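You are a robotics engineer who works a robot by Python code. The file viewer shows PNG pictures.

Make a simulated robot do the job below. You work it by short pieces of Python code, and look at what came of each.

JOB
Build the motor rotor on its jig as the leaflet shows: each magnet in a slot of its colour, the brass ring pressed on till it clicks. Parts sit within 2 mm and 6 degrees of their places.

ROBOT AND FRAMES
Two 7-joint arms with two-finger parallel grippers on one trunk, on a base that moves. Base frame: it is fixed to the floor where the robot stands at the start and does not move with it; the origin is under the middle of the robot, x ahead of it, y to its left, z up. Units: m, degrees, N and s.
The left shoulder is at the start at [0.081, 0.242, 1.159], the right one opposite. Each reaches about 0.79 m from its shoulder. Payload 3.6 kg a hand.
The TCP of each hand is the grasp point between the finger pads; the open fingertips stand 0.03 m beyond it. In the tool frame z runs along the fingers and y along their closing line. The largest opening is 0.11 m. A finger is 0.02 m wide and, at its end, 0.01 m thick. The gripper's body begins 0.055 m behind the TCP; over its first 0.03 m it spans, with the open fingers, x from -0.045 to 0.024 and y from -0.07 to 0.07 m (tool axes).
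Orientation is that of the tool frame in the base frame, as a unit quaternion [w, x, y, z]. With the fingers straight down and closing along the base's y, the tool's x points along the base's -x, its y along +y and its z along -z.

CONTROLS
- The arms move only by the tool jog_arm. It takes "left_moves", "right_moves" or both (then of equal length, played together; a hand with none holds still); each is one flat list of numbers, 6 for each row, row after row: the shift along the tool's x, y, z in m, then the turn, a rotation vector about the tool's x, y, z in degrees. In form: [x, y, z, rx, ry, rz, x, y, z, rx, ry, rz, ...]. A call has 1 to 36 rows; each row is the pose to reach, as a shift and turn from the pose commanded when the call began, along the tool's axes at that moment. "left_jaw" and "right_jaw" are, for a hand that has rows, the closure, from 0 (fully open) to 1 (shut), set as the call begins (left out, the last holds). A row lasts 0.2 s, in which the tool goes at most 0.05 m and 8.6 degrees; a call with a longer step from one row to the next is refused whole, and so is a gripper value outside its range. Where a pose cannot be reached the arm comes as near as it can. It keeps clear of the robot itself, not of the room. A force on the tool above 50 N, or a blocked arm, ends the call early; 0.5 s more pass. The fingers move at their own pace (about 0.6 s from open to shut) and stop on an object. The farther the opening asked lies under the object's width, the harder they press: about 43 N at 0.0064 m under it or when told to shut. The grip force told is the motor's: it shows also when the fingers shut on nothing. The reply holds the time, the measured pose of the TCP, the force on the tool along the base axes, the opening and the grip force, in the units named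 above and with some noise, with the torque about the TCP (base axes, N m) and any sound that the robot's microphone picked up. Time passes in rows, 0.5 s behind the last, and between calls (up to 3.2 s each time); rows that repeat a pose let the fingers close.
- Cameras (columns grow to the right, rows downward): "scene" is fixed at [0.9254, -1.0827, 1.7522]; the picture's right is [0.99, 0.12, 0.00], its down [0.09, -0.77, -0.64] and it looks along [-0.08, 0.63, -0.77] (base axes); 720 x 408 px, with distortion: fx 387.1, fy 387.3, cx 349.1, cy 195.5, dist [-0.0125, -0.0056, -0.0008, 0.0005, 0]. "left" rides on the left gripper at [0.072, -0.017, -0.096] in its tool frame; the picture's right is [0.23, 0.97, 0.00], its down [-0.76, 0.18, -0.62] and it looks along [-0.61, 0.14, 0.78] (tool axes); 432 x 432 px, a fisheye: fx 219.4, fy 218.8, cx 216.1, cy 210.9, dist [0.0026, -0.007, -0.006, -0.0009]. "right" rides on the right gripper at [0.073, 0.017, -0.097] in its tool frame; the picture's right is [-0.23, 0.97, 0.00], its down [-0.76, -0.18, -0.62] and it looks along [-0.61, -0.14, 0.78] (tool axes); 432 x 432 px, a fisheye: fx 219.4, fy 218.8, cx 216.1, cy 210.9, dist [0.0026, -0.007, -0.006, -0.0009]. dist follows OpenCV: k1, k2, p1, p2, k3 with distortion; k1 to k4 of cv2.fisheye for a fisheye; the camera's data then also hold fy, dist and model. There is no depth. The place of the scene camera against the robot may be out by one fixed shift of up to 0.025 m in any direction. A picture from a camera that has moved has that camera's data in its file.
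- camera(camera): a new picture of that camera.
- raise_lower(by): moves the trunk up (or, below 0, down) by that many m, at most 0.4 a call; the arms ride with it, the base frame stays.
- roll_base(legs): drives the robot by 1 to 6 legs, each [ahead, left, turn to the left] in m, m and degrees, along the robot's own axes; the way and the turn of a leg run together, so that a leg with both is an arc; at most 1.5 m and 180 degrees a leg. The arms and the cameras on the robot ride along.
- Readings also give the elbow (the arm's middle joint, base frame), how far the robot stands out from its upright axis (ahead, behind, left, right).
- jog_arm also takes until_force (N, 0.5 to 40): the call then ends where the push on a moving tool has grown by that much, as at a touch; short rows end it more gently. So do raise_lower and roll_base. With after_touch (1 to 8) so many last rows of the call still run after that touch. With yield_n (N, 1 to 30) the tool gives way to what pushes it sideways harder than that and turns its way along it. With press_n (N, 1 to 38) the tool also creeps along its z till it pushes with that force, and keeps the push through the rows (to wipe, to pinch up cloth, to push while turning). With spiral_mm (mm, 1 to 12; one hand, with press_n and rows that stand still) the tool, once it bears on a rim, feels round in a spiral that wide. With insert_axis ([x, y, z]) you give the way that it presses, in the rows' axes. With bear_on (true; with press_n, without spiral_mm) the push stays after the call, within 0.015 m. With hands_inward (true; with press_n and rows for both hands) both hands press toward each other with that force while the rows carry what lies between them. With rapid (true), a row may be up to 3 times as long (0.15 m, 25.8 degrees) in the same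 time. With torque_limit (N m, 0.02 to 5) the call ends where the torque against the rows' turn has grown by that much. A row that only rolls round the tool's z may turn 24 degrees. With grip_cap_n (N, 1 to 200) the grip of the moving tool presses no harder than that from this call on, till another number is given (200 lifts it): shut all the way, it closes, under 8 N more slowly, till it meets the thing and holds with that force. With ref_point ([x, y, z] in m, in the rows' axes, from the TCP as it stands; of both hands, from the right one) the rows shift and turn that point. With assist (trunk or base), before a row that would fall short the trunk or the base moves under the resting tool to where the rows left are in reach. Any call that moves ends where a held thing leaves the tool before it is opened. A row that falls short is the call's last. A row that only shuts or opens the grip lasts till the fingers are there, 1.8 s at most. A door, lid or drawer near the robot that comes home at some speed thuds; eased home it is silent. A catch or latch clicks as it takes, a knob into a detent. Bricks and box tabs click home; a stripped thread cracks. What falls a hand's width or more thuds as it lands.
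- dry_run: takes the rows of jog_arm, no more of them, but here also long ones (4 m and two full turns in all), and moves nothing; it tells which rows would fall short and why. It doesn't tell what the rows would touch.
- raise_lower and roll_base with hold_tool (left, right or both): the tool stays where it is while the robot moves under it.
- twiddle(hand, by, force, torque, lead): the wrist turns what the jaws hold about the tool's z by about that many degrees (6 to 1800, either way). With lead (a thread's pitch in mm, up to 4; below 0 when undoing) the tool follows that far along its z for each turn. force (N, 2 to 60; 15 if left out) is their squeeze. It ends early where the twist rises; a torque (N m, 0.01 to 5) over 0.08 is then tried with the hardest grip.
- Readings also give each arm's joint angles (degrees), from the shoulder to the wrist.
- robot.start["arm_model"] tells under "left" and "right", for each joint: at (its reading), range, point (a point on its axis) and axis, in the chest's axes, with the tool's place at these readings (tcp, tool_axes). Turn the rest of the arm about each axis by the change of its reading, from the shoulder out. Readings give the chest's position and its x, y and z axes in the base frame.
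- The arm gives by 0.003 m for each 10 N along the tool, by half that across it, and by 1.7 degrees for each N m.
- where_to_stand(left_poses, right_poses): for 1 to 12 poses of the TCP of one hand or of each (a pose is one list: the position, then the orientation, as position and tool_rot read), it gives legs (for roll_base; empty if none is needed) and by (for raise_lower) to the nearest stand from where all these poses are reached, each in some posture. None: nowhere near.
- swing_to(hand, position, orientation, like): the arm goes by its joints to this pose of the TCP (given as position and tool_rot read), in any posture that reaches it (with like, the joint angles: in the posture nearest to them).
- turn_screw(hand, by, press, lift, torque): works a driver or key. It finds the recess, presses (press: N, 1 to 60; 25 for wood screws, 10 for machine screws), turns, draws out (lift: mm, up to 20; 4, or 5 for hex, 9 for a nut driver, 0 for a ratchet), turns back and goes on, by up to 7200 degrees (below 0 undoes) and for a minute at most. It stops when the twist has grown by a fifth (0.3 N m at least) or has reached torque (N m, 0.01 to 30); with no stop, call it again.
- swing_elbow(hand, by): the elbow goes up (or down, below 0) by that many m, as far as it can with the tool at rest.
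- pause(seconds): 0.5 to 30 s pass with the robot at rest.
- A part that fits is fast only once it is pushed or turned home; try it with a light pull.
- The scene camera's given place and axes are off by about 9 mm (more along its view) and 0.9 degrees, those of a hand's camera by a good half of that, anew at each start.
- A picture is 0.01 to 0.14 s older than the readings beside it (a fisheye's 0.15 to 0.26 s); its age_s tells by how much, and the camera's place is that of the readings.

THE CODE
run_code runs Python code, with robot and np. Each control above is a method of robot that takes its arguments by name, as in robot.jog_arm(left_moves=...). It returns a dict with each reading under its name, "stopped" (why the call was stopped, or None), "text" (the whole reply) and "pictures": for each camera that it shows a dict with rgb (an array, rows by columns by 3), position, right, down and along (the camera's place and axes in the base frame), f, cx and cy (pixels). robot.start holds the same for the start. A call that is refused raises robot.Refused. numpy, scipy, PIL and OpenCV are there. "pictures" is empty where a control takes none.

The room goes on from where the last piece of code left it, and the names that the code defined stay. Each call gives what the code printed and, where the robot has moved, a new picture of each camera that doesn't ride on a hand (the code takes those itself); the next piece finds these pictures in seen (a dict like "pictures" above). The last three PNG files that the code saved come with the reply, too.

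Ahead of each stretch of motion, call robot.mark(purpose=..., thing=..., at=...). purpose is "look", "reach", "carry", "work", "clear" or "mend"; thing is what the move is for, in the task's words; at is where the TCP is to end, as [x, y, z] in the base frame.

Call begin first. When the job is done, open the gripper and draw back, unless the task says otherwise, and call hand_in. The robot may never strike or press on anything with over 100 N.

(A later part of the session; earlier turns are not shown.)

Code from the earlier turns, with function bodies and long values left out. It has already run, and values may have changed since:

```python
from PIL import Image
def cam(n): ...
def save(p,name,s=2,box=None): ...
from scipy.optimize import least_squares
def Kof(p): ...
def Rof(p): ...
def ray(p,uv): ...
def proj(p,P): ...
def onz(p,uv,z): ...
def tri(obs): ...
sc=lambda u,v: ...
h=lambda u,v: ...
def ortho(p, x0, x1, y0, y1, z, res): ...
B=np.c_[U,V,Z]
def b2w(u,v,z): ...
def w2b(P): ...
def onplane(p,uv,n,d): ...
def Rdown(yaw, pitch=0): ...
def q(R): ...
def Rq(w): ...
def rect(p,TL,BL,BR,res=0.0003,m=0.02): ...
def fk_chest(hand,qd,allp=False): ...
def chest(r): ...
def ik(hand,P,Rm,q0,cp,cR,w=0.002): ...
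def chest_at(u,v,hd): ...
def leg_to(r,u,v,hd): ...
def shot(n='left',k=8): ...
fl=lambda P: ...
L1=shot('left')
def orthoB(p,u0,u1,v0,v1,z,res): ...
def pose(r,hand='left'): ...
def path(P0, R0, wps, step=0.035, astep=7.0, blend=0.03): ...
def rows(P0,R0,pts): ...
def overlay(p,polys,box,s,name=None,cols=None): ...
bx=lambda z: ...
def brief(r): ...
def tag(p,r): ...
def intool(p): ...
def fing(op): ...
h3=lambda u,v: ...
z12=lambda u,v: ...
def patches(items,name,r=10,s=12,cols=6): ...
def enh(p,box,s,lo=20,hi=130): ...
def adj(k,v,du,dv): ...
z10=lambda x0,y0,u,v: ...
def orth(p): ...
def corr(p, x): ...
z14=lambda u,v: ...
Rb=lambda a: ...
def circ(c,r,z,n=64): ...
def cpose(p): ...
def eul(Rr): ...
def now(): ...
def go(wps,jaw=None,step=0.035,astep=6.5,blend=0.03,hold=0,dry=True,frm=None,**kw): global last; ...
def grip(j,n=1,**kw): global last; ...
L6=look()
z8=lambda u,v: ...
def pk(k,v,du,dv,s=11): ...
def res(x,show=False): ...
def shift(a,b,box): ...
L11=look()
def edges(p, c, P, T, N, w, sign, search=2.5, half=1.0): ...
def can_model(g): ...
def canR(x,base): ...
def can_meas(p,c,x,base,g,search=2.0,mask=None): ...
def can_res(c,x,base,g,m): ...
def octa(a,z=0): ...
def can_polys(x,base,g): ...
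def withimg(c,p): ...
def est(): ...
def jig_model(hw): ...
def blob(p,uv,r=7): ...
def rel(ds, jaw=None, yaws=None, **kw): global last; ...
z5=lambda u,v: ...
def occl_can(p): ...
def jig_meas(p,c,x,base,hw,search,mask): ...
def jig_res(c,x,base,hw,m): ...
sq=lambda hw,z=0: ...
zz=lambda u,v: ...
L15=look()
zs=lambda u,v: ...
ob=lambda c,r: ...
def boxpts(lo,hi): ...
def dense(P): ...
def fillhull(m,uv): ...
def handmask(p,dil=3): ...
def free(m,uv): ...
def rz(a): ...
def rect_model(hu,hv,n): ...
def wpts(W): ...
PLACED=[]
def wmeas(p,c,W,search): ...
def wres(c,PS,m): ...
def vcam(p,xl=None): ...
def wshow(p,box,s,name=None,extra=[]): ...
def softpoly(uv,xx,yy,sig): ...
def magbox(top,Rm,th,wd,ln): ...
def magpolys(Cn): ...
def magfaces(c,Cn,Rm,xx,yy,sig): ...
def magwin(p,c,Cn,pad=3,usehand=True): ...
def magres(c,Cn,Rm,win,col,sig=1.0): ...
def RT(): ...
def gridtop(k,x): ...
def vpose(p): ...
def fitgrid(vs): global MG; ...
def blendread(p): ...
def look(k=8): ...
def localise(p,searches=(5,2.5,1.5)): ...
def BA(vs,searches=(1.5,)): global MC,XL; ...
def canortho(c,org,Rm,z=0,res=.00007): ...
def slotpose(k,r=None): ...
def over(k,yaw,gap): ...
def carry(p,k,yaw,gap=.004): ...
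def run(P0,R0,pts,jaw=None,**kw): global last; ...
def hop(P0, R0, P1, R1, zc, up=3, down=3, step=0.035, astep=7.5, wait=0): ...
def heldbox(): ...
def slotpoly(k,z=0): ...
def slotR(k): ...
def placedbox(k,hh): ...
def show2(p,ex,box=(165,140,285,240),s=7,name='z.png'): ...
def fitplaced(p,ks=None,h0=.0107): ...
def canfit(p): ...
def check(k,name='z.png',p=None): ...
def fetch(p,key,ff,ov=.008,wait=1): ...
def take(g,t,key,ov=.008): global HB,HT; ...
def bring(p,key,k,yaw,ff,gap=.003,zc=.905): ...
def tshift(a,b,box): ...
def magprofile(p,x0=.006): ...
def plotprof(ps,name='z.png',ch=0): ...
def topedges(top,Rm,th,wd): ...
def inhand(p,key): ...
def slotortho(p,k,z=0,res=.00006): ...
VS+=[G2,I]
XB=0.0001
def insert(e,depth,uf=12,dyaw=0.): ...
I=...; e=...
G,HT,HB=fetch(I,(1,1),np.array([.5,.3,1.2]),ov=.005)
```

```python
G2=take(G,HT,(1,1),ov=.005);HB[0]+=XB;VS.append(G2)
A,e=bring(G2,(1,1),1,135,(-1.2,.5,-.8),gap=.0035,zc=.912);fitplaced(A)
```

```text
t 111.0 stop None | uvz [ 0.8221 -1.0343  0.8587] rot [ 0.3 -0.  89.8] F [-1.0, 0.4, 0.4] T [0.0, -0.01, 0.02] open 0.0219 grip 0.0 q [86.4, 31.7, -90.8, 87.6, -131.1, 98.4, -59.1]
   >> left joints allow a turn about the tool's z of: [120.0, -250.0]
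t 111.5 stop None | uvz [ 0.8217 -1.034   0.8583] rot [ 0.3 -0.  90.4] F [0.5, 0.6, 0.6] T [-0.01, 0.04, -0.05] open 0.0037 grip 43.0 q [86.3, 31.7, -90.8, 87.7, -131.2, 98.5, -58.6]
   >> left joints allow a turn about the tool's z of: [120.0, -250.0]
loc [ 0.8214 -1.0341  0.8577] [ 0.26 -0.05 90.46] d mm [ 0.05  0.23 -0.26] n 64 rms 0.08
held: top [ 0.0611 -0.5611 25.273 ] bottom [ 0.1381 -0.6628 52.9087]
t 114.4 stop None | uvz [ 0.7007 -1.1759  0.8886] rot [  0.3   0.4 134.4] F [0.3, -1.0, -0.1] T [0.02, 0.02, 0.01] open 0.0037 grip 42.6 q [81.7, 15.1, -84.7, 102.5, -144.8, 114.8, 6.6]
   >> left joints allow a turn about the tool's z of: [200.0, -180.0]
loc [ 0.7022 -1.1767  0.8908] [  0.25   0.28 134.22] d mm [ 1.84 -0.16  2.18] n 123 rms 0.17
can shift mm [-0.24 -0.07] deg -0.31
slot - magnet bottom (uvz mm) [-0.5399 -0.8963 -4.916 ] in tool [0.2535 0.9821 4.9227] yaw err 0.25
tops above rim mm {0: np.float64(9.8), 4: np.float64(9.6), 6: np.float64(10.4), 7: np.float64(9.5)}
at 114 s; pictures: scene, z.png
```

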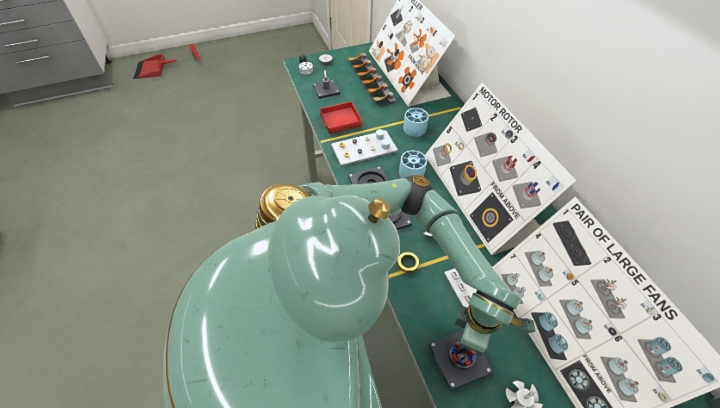

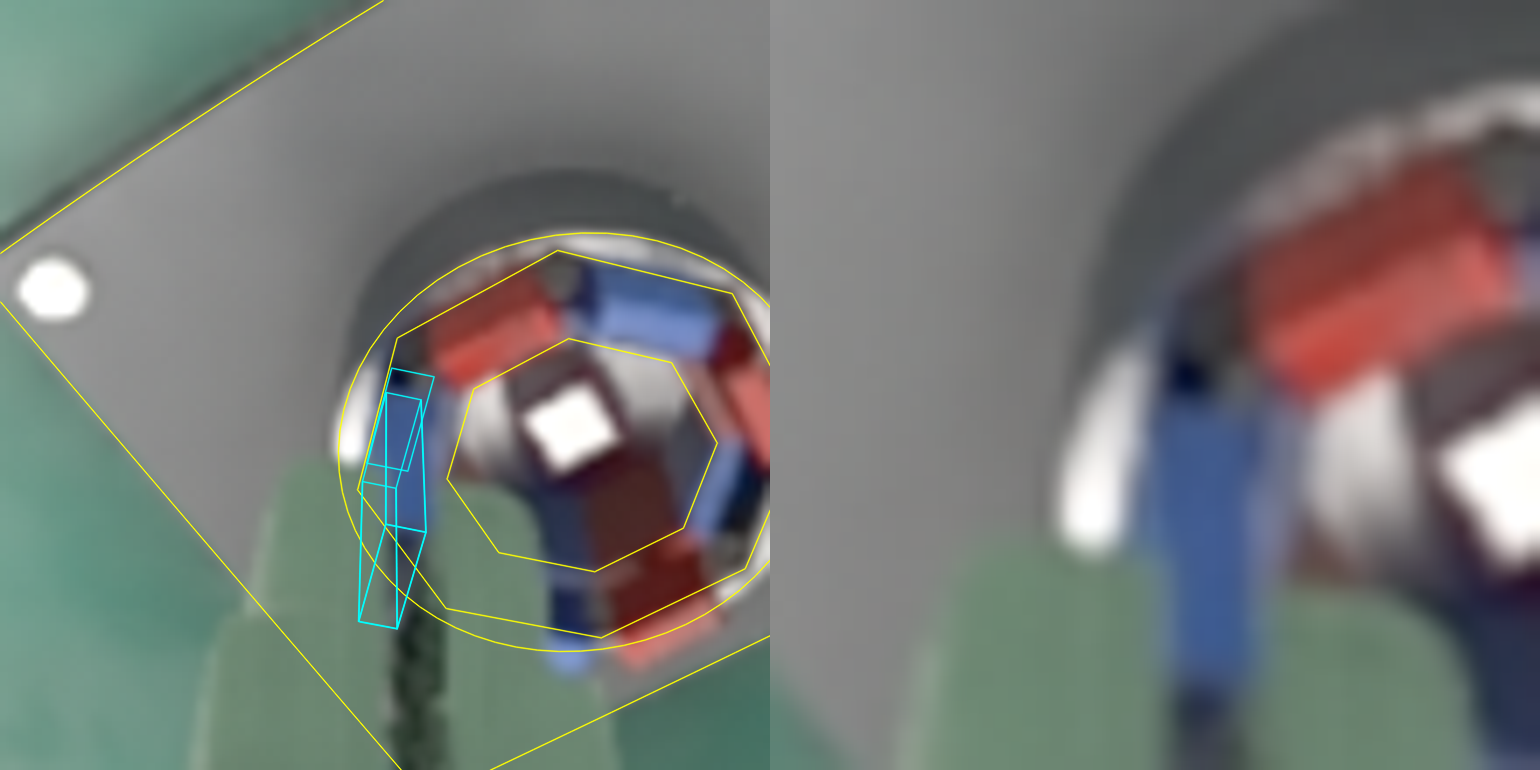

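```python
def settle_insert(k,e,depth=.0085):
    dz=min(e[2]+.0012,0)
    rel([(e[0]*.7,e[1]*.7,dz*.55),(e[0],e[1],dz)])
    A,e=check(k)
    if np.hypot(e[0],e[1])>.0012: return A,e
    tot=depth-e[2]
    rel([(e[0]*.8,e[1]*.8,-z) for z in np.r_[.0008,np.linspace(.0008,tot,4)[1:]]],until_force=12)
    return check(k)
I,e=settle_insert(1,e)
```

```text
t 115.1 stop None | uvz [ 0.6995 -1.1784  0.8856] rot [  0.2   0.3 134.4] F [0.5, 0.6, -1.2] T [0.03, 0.01, -0.01] open 0.0037 grip 43.3 q [81.3, 14.8, -84.9, 102.4, -145.1, 114.5, 6.9]
   >> left joints allow a turn about the tool's z of: [200.0, -180.0]
loc [ 0.7012 -1.1775  0.8864] [  0.23   0.27 134.23] d mm [2.11 0.86 0.71] n 121 rms 0.16
can shift mm [-0.25 -0.17] deg 0.42
slot - magnet bottom (uvz mm) [ 0.227   0.037  -0.4928] in tool [ 0.1306 -0.1912  0.492 ] yaw err 0.96
t 116.4 stop None | uvz [ 0.6999 -1.1766  0.8767] rot [  0.3   0.4 134.4] F [-0.4, -0.7, 0.4] T [-0.01, -0.01, 0.03] open 0.0037 grip 43.0 q [80.3, 14.9, -85.5, 101.7, -145.6, 113.3, 6.9]
   >> left joints allow a turn about the tool's z of: [200.0, -170.0]
loc [ 0.7019 -1.1773  0.8762] [  0.25   0.29 134.21] d mm [ 1.94 -0.27 -0.05] n 116 rms 0.12
can shift mm [-0.12 -0.04] deg -0.03
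slot - magnet bottom (uvz mm) [-0.2213 -0.1476  9.6587] in tool [-0.0232  0.3218 -9.6569] yaw err 0.53
at 116 s; pictures: scene, z.png
```

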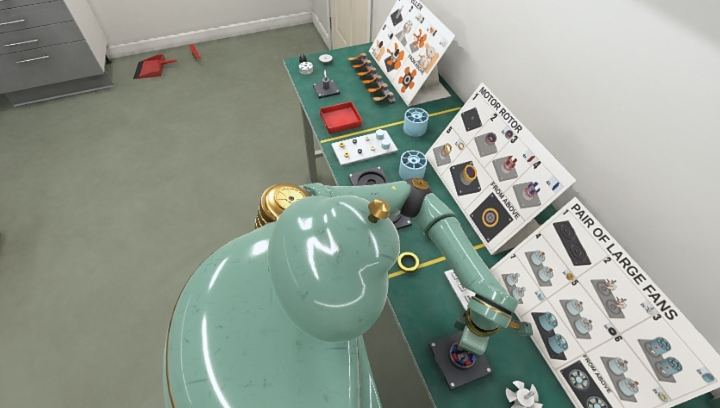

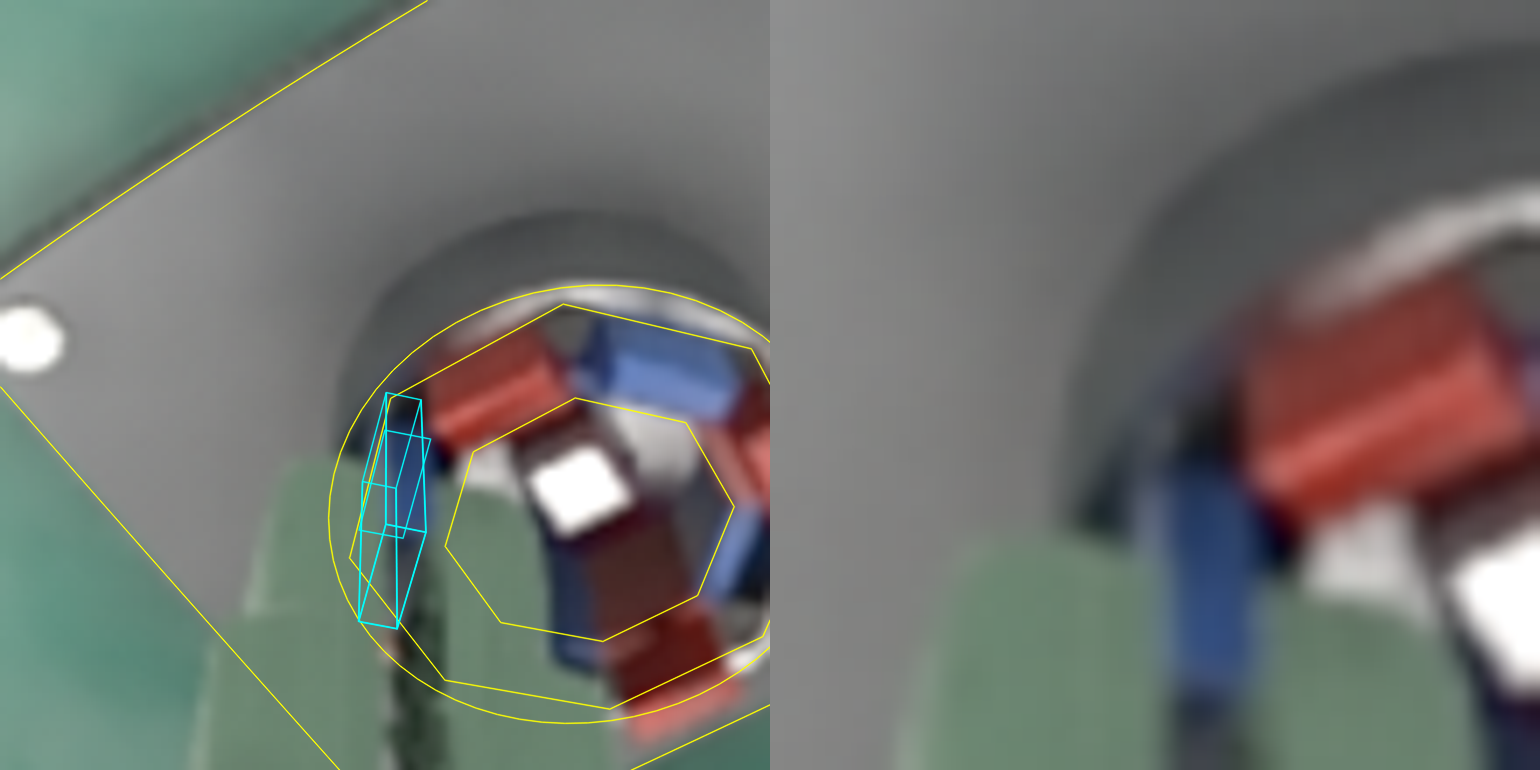

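```python
PLACED.append(1);VS.append(I)
G,HT,HB=fetch(I,(1,0),np.array([1.7,-.2,1.2]),ov=.005);save(G,'l.png',3)
```

```text
t 119.8 stop None | uvz [ 0.8212 -0.9967  0.8598] rot [-0.1 -0.1 90.8] F [-0.3, 0.2, -0.1] T [0.01, 0.03, 0.01] open 0.0219 grip 0.1 q [87.7, 37.5, -92.8, 90.8, -129.0, 96.1, -59.7]
   >> left joints allow a turn about the tool's z of: [120.0, -250.0]
loc [ 0.8199 -0.997   0.8603] [-0.06 -0.16 90.82] d mm [-0.5   0.25  0.63] n 47 rms 0.13
err mm [-1.8159  0.9717  2.9111]
magnet off grid mm [ 0.0419 -0.2228  0.    ] top in tool [ 1.2783 -1.7807 27.9124] bottom [ 1.3352 -1.7215 55.5483]
at 120 s; pictures: scene, g.png, l.png
```

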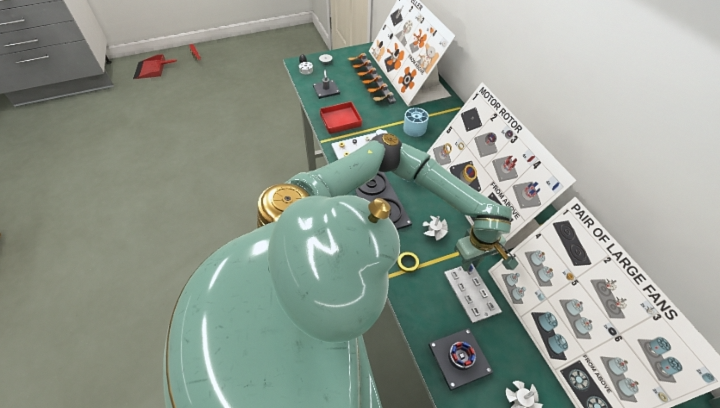

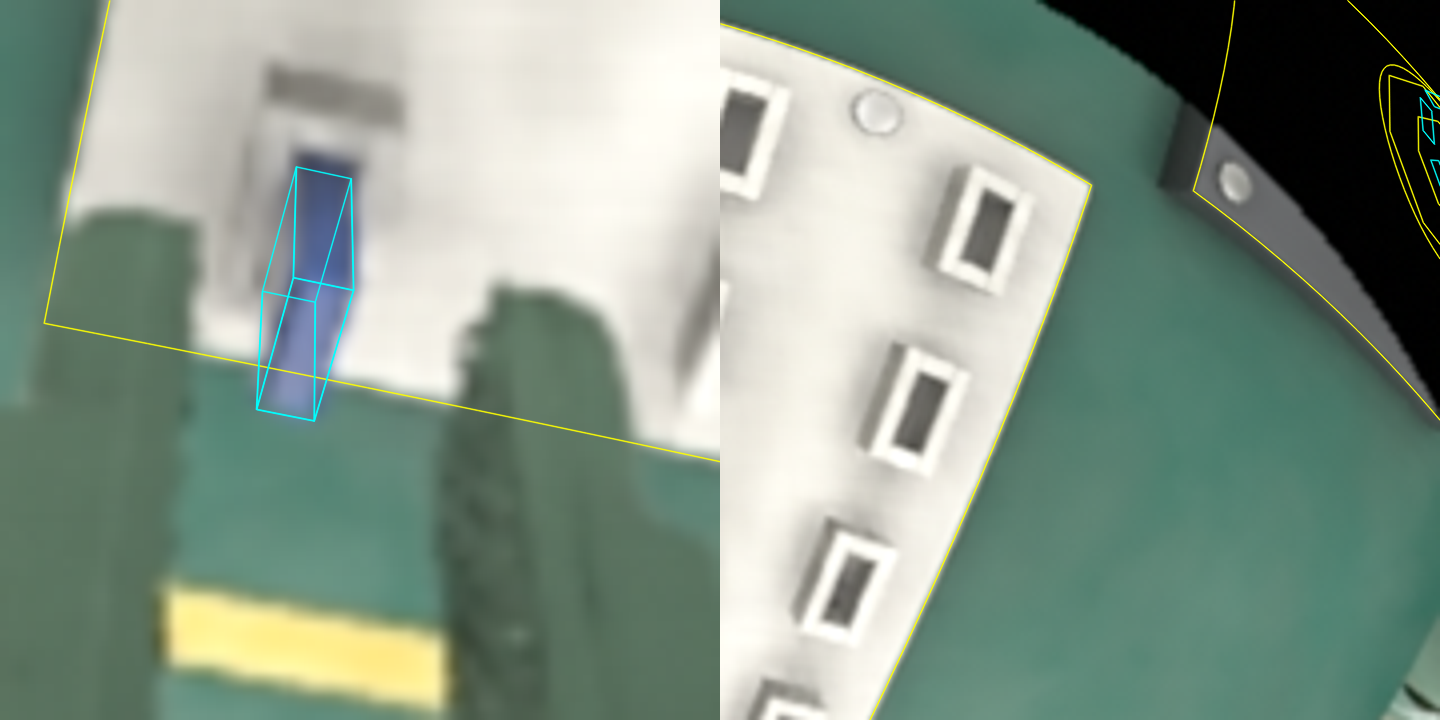

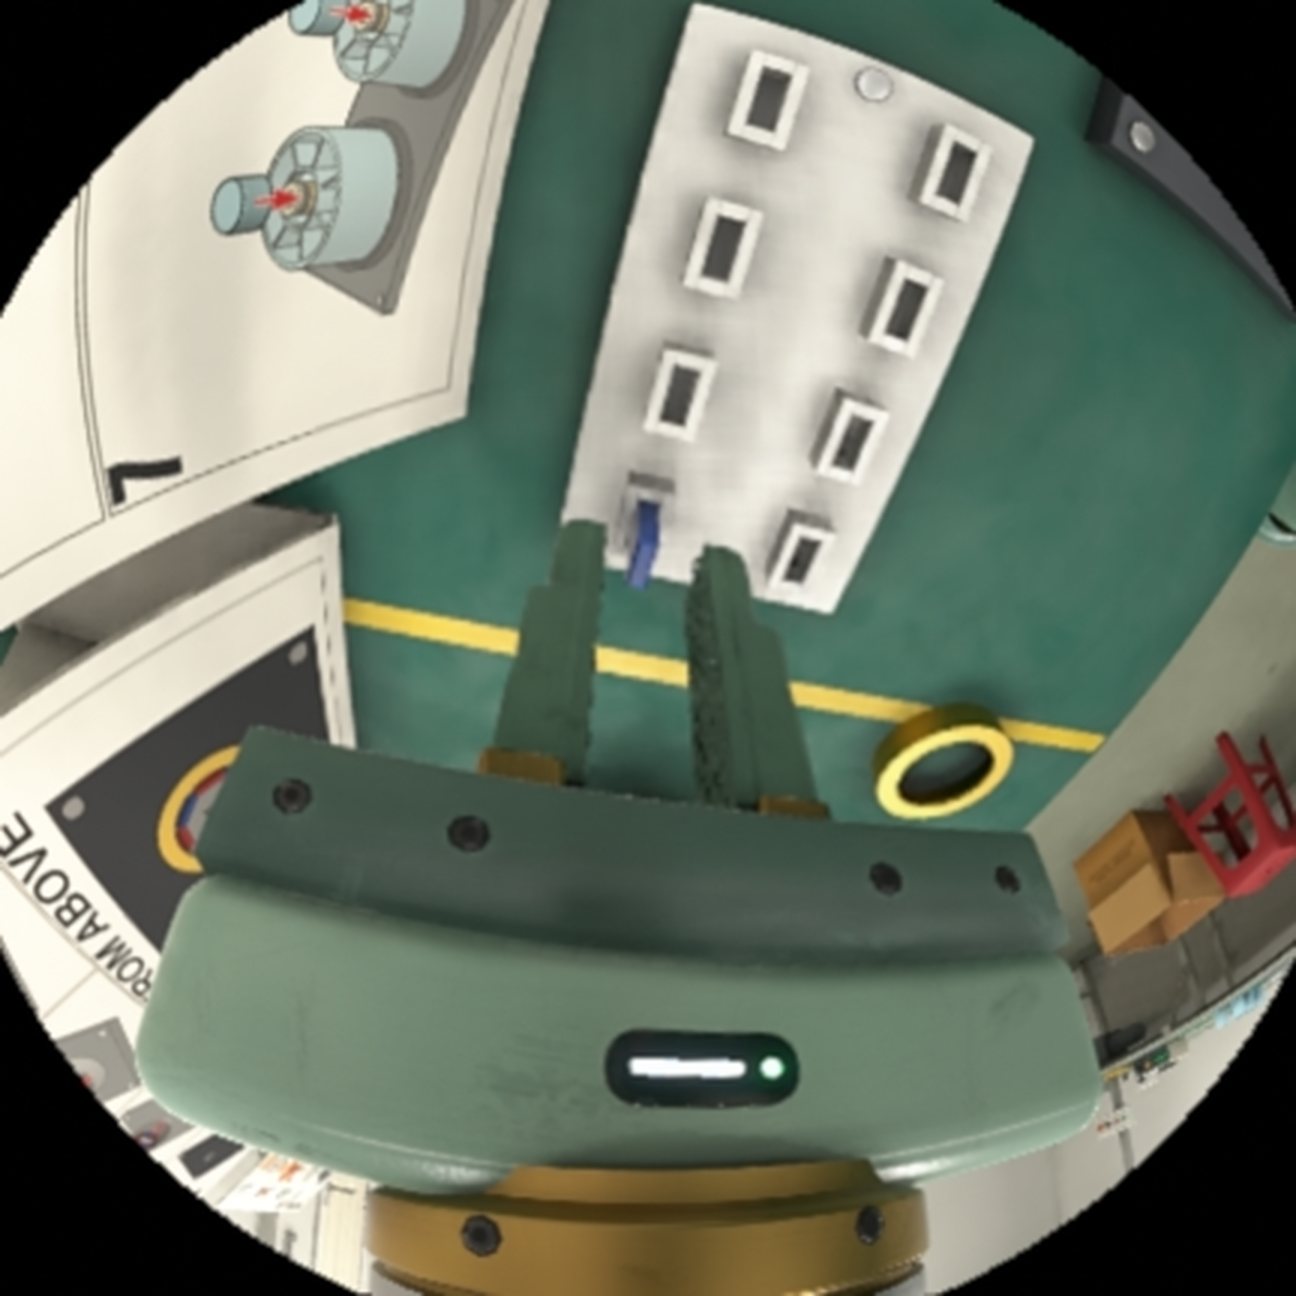

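```python
G2=take(G,HT,(1,0),ov=.005);HB[0]+=XB;VS.append(G2);GR8=G2
A,e=bring(G2,(1,0),5,135,(-2.2,0,-1.0),gap=.0035,zc=.913);fitplaced(A)
```

```text
t 120.3 stop None | uvz [ 0.822  -0.9969  0.8572] rot [-0.2 -0.1 90.8] F [0.2, 0.2, 0.4] T [0.0, 0.0, 0.0] open 0.0219 grip 0.0 q [87.5, 37.1, -92.8, 90.2, -129.1, 95.7, -59.7]
   >> left joints allow a turn about the tool's z of: [120.0, -250.0]
t 120.9 stop None | uvz [ 0.8224 -0.997   0.8575] rot [-0.1 -0.1 90.8] F [0.1, 0.2, 0.2] T [-0.03, 0.04, 0.02] open 0.0038 grip 42.8 q [87.5, 37.0, -92.8, 90.0, -129.0, 95.8, -59.8]
   >> left joints allow a turn about the tool's z of: [120.0, -250.0]
loc [ 0.8218 -0.9987  0.857 ] [-0.07 -0.18 90.81] d mm [ 0.04 -0.15  0.  ] n 51 rms 0.12
held: top [-0.4404  0.1674 24.6466] bottom [-0.378   0.2355 52.2825]
t 124.5 stop None | uvz [ 0.6676 -1.2094  0.8881] rot [ -0.1   0.1 134.4] F [0.0, -0.8, 0.9] T [0.01, -0.01, 0.01] open 0.0038 grip 43.1 q [84.0, 9.2, -88.8, 103.2, -142.5, 112.6, 15.3]
   >> left joints allow a turn about the tool's z of: [200.0, -170.0]
loc [ 0.6697 -1.2089  0.8873] [ -0.23   0.1  134.31] d mm [ 1.56  0.93 -0.74] n 127 rms 0.16
can shift mm [0.15 0.15] deg 0.04
slot - magnet bottom (uvz mm) [ 0.6493 -0.4028 -2.041 ] in tool [ 0.735  -0.1776  2.0439] yaw err 0.5
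tops above rim mm {0: np.float64(9.6), 2: np.float64(10.0), 6: np.float64(9.9), 3: np.float64(9.8), 7: np.float64(10.1), 1: np.float64(9.4)}
at 124 s; pictures: scene, z.png
```

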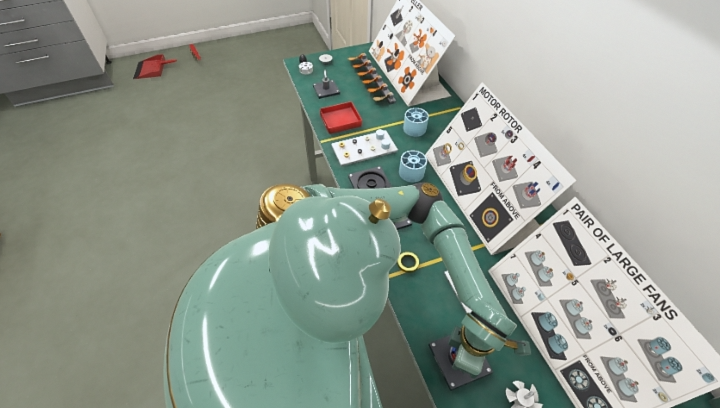

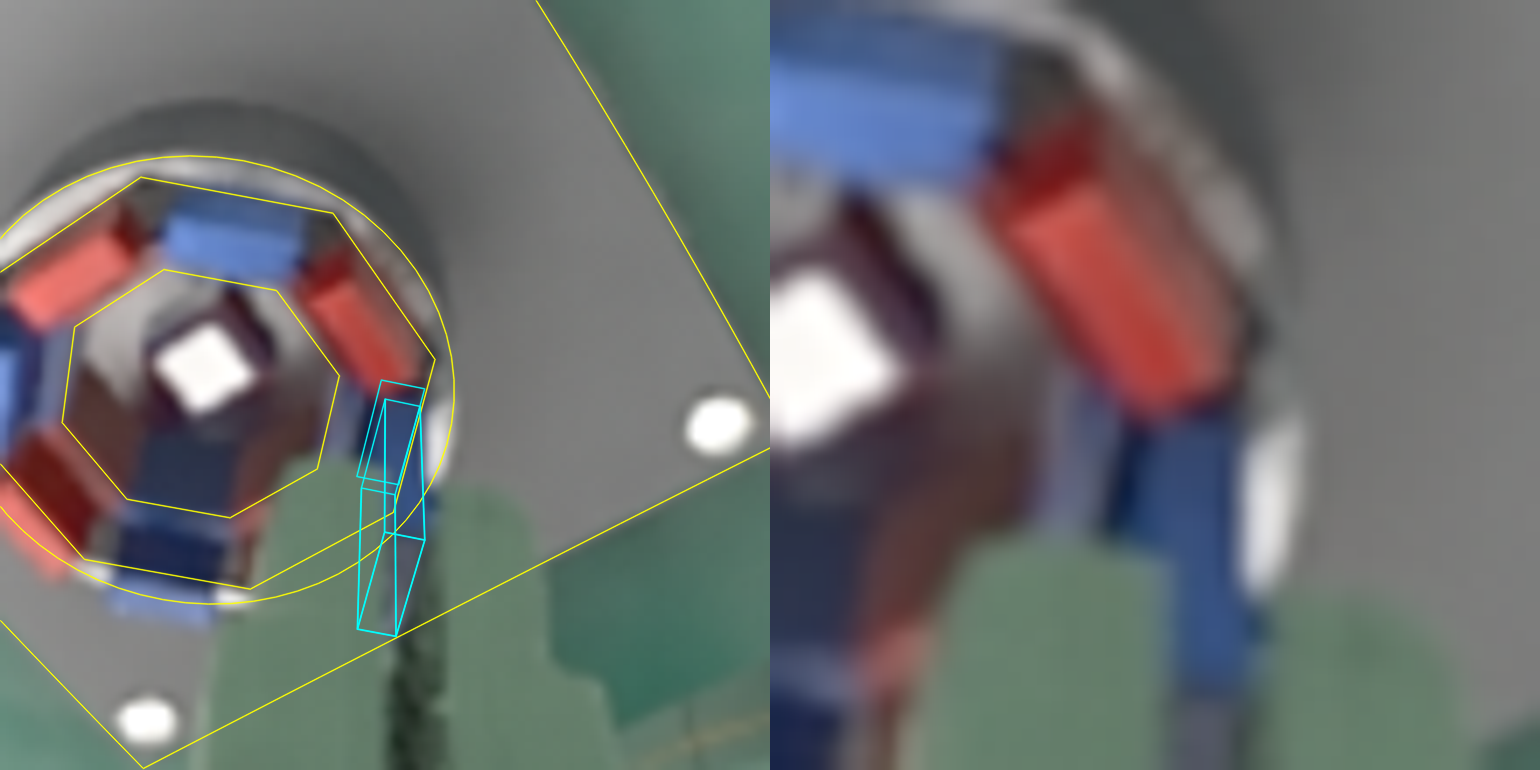

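```python
I,e=settle_insert(5,e,.008)
```

```text
t 125.2 stop None | uvz [ 0.6687 -1.2096  0.8881] rot [ -0.1   0.1 134.4] F [0.9, 0.4, -0.9] T [-0.02, 0.02, 0.04] open 0.0038 grip 43.2 q [83.9, 8.9, -88.8, 102.7, -142.6, 112.5, 15.2]
   >> left joints allow a turn about the tool's z of: [200.0, -170.0]
loc [ 0.6704 -1.2094  0.8877] [ -0.18   0.07 134.3 ] d mm [ 1.33  0.87 -0.42] n 127 rms 0.15
can shift mm [0.14 0.12] deg -0.37
slot - magnet bottom (uvz mm) [-0.1768  0.1751 -2.4786] in tool [-0.2549  0.0098  2.478 ] yaw err 0.1
t 126.7 stop stopped in row 4 (left hand): the force on the tool changed by as much as was asked; the commanded pose now lies on the row's line, as far along as the tool got | uvz [ 0.6696 -1.2098  0.8845] rot [ -0.2   0.1 134.4] F [0.2, 0.4, 2.6] T [-0.05, -0.07, 0.01] open 0.0038 grip 42.9 q [83.6, 8.9, -89.1, 102.6, -142.7, 112.0, 15.4]
   >> left joints allow a turn about the tool's z of: [200.0, -170.0]
   >> stopped in row 4 (left hand): the force on the tool changed by as much as was asked; the commanded pose now lies on the row's line, as far along as the tool got
loc [ 0.6707 -1.2107  0.8839] [ -0.19   0.14 134.26] d mm [ 1.63  0.04 -0.21] n 119 rms 0.17
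can shift mm [0.01 0.18] deg -0.41
slot - magnet bottom (uvz mm) [-0.6106  1.5058  1.3078] in tool [-1.4998 -0.6161 -1.3121] yaw err 0.11
at 127 s; pictures: scene, z.png
```

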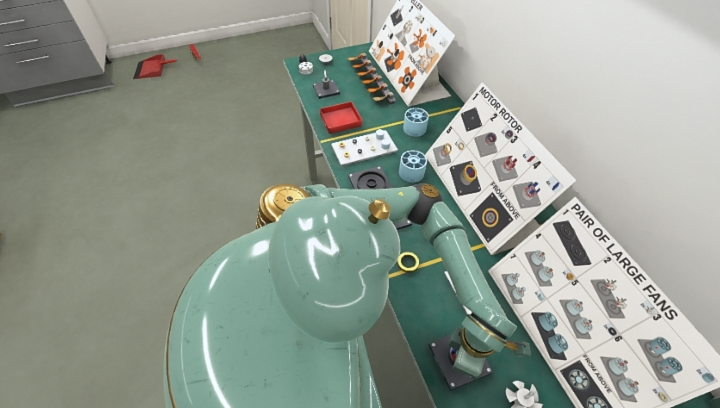

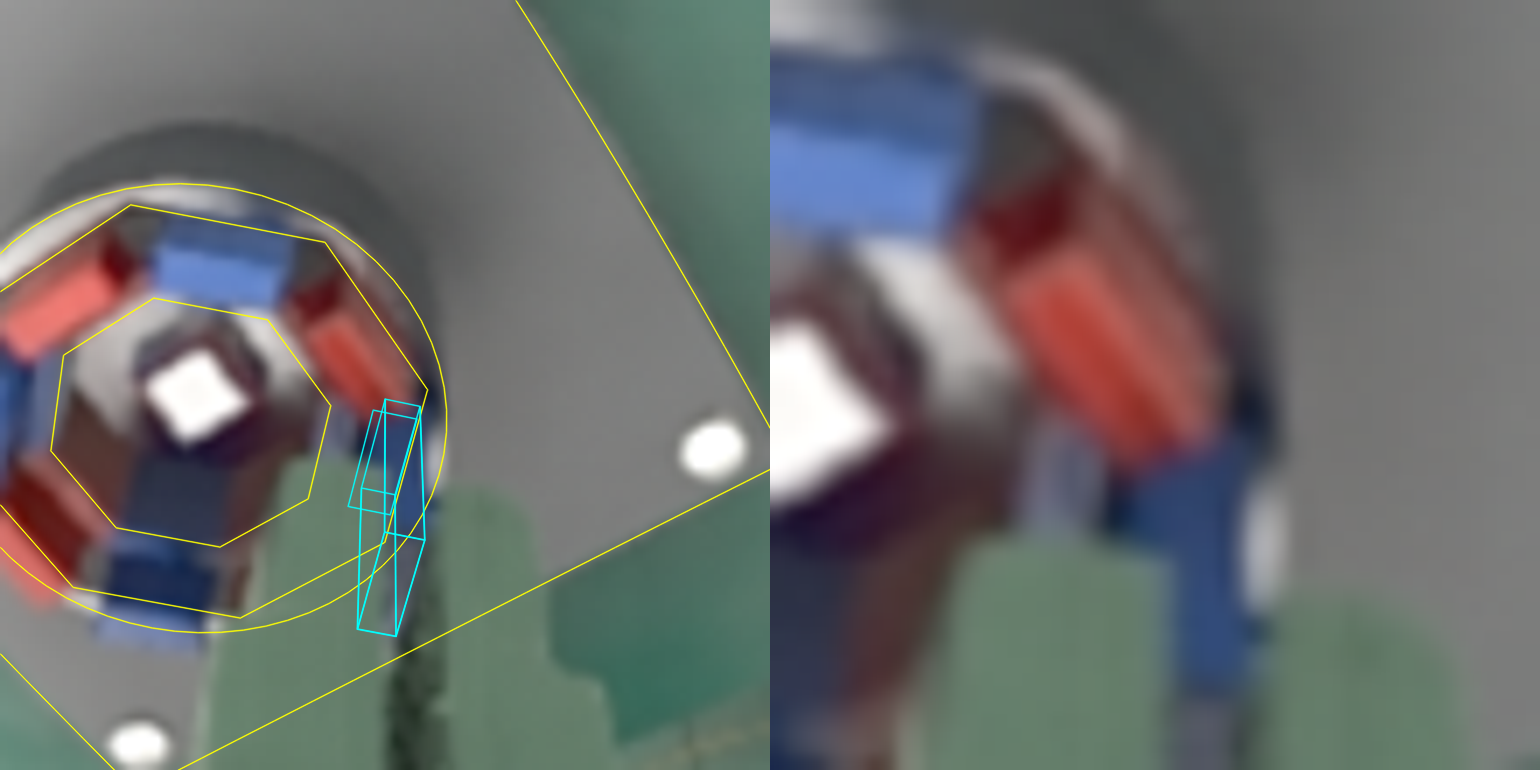

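```python
rel([(e[0]*.45,e[1]*.45,.0013),(e[0]*.9,e[1]*.9,.0013)])
A,e=check(5)
if np.hypot(e[0],e[1])<.0008:
    rel([(e[0]*.7,e[1]*.7,-z) for z in np.r_[.0008,np.linspace(.0008,.009-e[2],4)[1:]]],until_force=12)
    I,e=check(5)
```

```text
t 127.4 stop None | uvz [ 0.6692 -1.2083  0.8852] rot [ -0.1   0.1 134.4] F [0.3, -0.1, -0.5] T [0.02, 0.01, 0.01] open 0.0038 grip 43.0 q [83.7, 9.2, -89.1, 103.0, -142.6, 112.1, 15.5]
   >> left joints allow a turn about the tool's z of: [200.0, -170.0]
loc [ 0.6701 -1.2104  0.8843] [ -0.21   0.12 134.27] d mm [ 1.16 -1.81 -0.32] n 121 rms 0.17
can shift mm [0.1  0.12] deg -0.3
slot - magnet bottom (uvz mm) [0.0806 1.1271 0.9098] in tool [-0.7476 -0.8466 -0.9105] yaw err 0.2
at 127 s; pictures: scene, z.png
```

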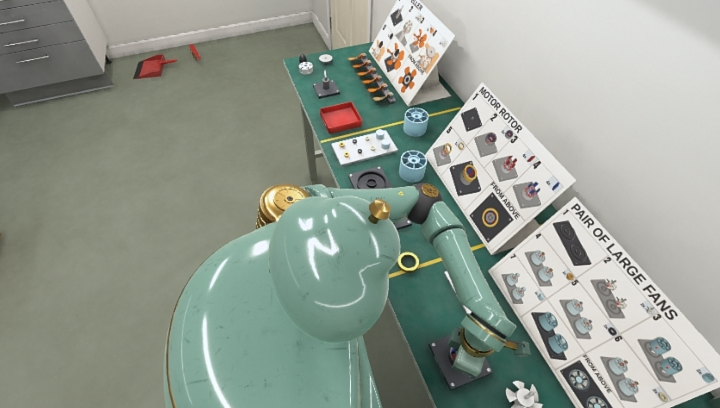

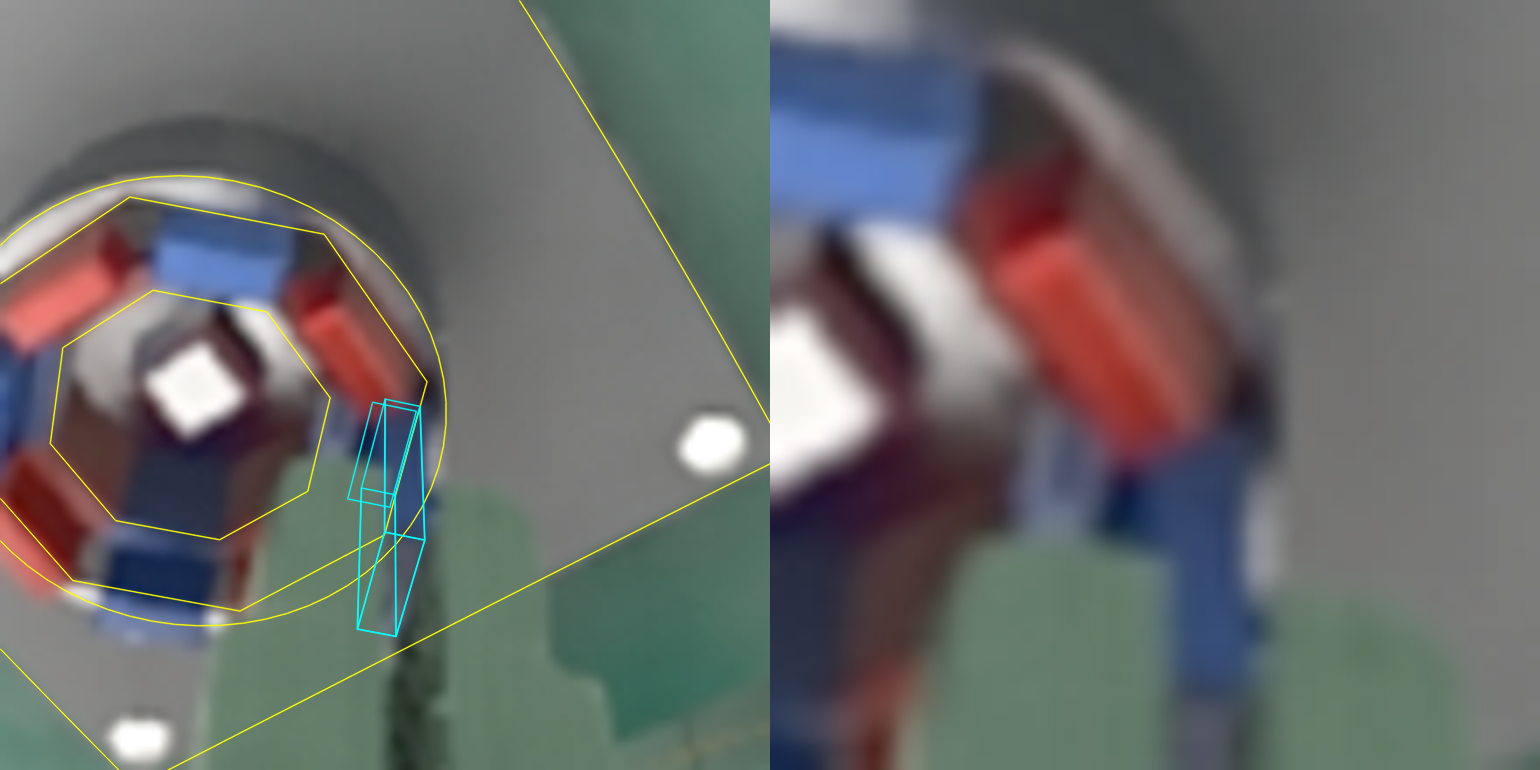

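```python
rel([(0,.0007,-z) for z in(0,.001,.0035,.006,.0085)],until_force=12)
I,e=check(5)
```

```text
t 128.9 stop None | uvz [ 0.6684 -1.2083  0.8778] rot [ -0.1   0.1 134.4] F [-0.6, 0.4, -0.7] T [-0.01, -0.01, -0.01] open 0.0038 grip 43.2 q [82.9, 9.2, -89.7, 102.7, -143.1, 111.3, 15.7]
   >> left joints allow a turn about the tool's z of: [210.0, -170.0]
loc [ 0.67   -1.2089  0.8768] [ -0.15   0.01 134.28] d mm [ 2.09  0.17 -0.62] n 115 rms 0.15
can shift mm [-0.15  0.09] deg -0.5
slot - magnet bottom (uvz mm) [-0.0283 -0.3613  8.464 ] in tool [ 0.2499  0.2534 -8.4642] yaw err -0.01
at 129 s; pictures: scene, z.png
```

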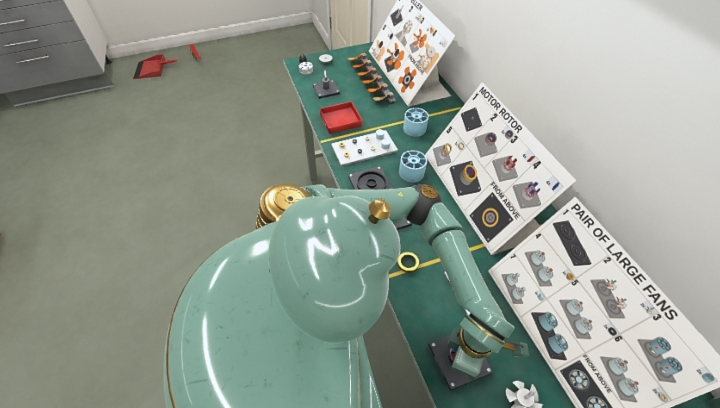

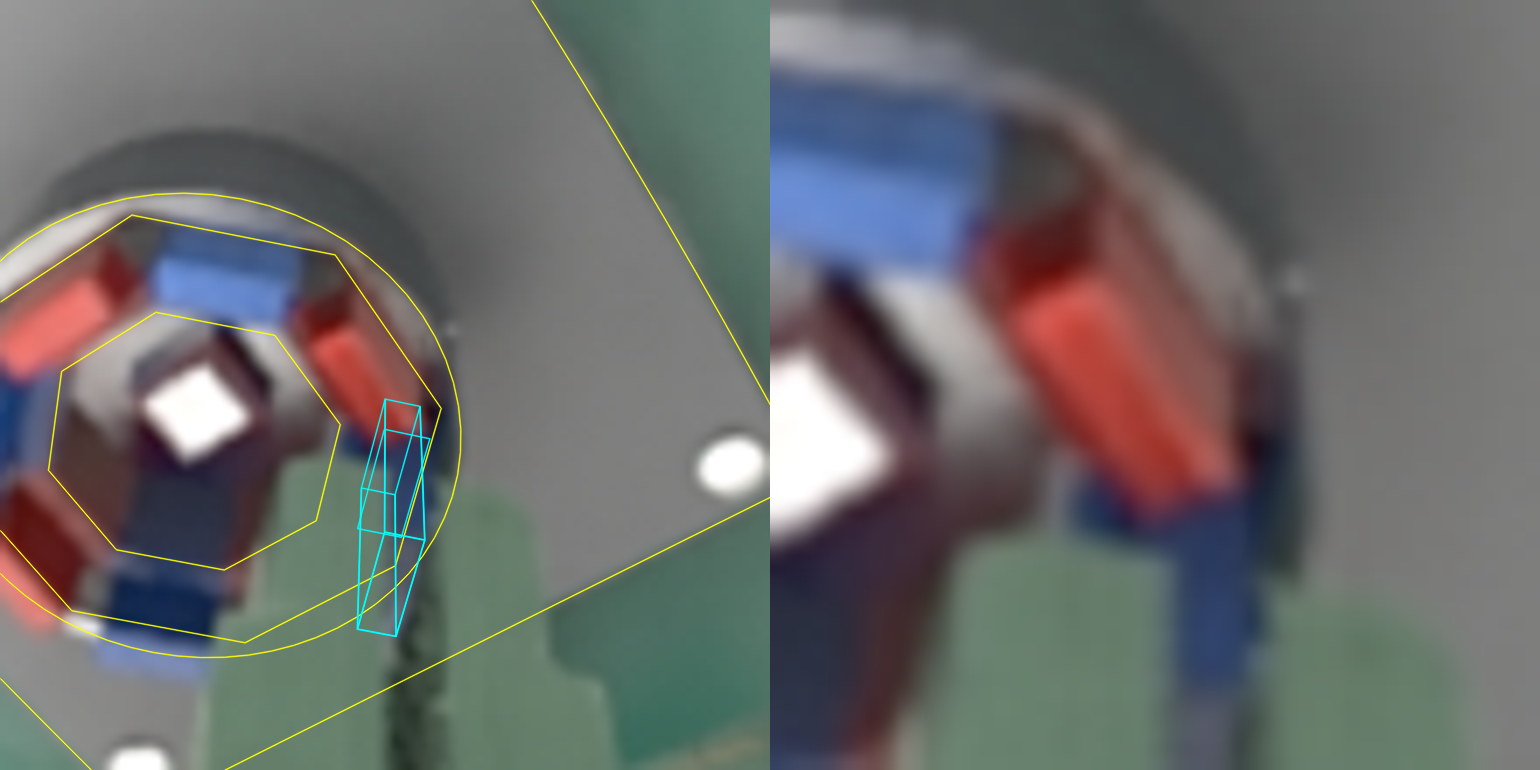

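```python
PLACED.append(5);VS.append(I)
P,Rr=vpose(I);tgt=b2w(.678,-1.175,.915)
robot.mark(purpose='clear',thing='blue magnet',at=fl(tgt))
pts=[(P,Rr),(P+[0,0,.006],Rr),(P+B@[.001,.002,.02],Rr),(P+B@[.004,.014,.032],Rb(131)),(tgt-B@[.001,.005,.001],Rb(127)),(tgt,Rb(125))]
run(P,Rr,pts,jaw=.8)
K1=look();K1['ps']=4;localise(K1);fitplaced(K1,h0=.010)
show2(K1,[magpolys(placedbox(k,.010))[0] for k in PLACED],(150,80,260,190),7)
def ringfit(vs,x,n=3):
    an=np.radians(np.arange(0,360,10));E=np.c_[np.cos(an),np.sin(an),0*an];T=np.c_[-E[:,1],E[:,0],0*an]
    pts=lambda x:(np.r_[E*x[3],E*x[4]]+x[:3])@B.T
    for i in range(n):
        ms=[]
        for p,c in vs:
            m=edges(p,c,pts(x),np.r_[T,T]@B.T,np.r_[-E,E]@B.T,[.7,.3,0],1,4 if i==0 else 2,.6);ms.append((c,m,free(handmask(p),proj(c,pts(x)))&(m[2]>12)))
        s2=least_squares(lambda x:np.concatenate([((proj(c,pts(x))-m[0])*m[1]).sum(1)[ok] for c,m,ok in ms]),x,x_scale=.001,loss='soft_l1',f_scale=.4);x=s2.x
    print(x*1000,len(s2.fun),s2.fun.std());return x
RG=ringfit([(p,vcam(p)) for p in(L11,L15,GR8,VS[16])],np.array([.678,-.917,.81,.031,.022]),4)
def ringpolys(x,hh): return [circ(x[:2],x[3],x[2])@B.T,circ(x[:2],x[4],x[2])@B.T,circ(x[:2],x[3],x[2]-hh)@B.T]
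ims=[]
for p in(L11,GR8,VS[16]):
    c=vcam(p);u_=proj(c,B@RG[:3])[0].astype(int);ims.append(overlay(c,ringpolys(RG,.012),(u_[0]-35,u_[1]-35,u_[0]+35,u_[1]+35),8))
Image.fromarray(np.hstack(ims)).save('z2.png')
Image.fromarray(np.hstack([overlay(L6,[],(35,20,105,90),10),overlay(L1,[],(200,225,290,295),10)])).save('z3.png')
```

```text
t 130.8 stop None | uvz [ 0.6757 -1.1742  0.9159] rot [  0.1   0.2 125.3] F [0.1, -0.1, -0.8] T [0.0, -0.05, 0.01] open 0.0216 grip 0.1 q [88.5, 15.8, -88.4, 109.0, -137.4, 112.1, 5.9]
   >> left joints allow a turn about the tool's z of: [190.0, -180.0]
loc [ 0.6778 -1.175   0.9142] [  0.01   0.18 125.42] d mm [ 1.88 -0.09 -1.45] n 137 rms 0.15
tops above rim mm {0: np.float64(11.4), 4: np.float64(9.6), 2: np.float64(10.4), 6: np.float64(11.4), 3: np.float64(9.8), 7: np.float64(9.4), 1: np.float64(10.1), 5: np.float64(10.1)}
[ 676.9478 -918.7969  810.6032   29.4615   20.6396] 231 0.16822822000483073
at 131 s; pictures: scene, z.png, z2.png, z3.png
```

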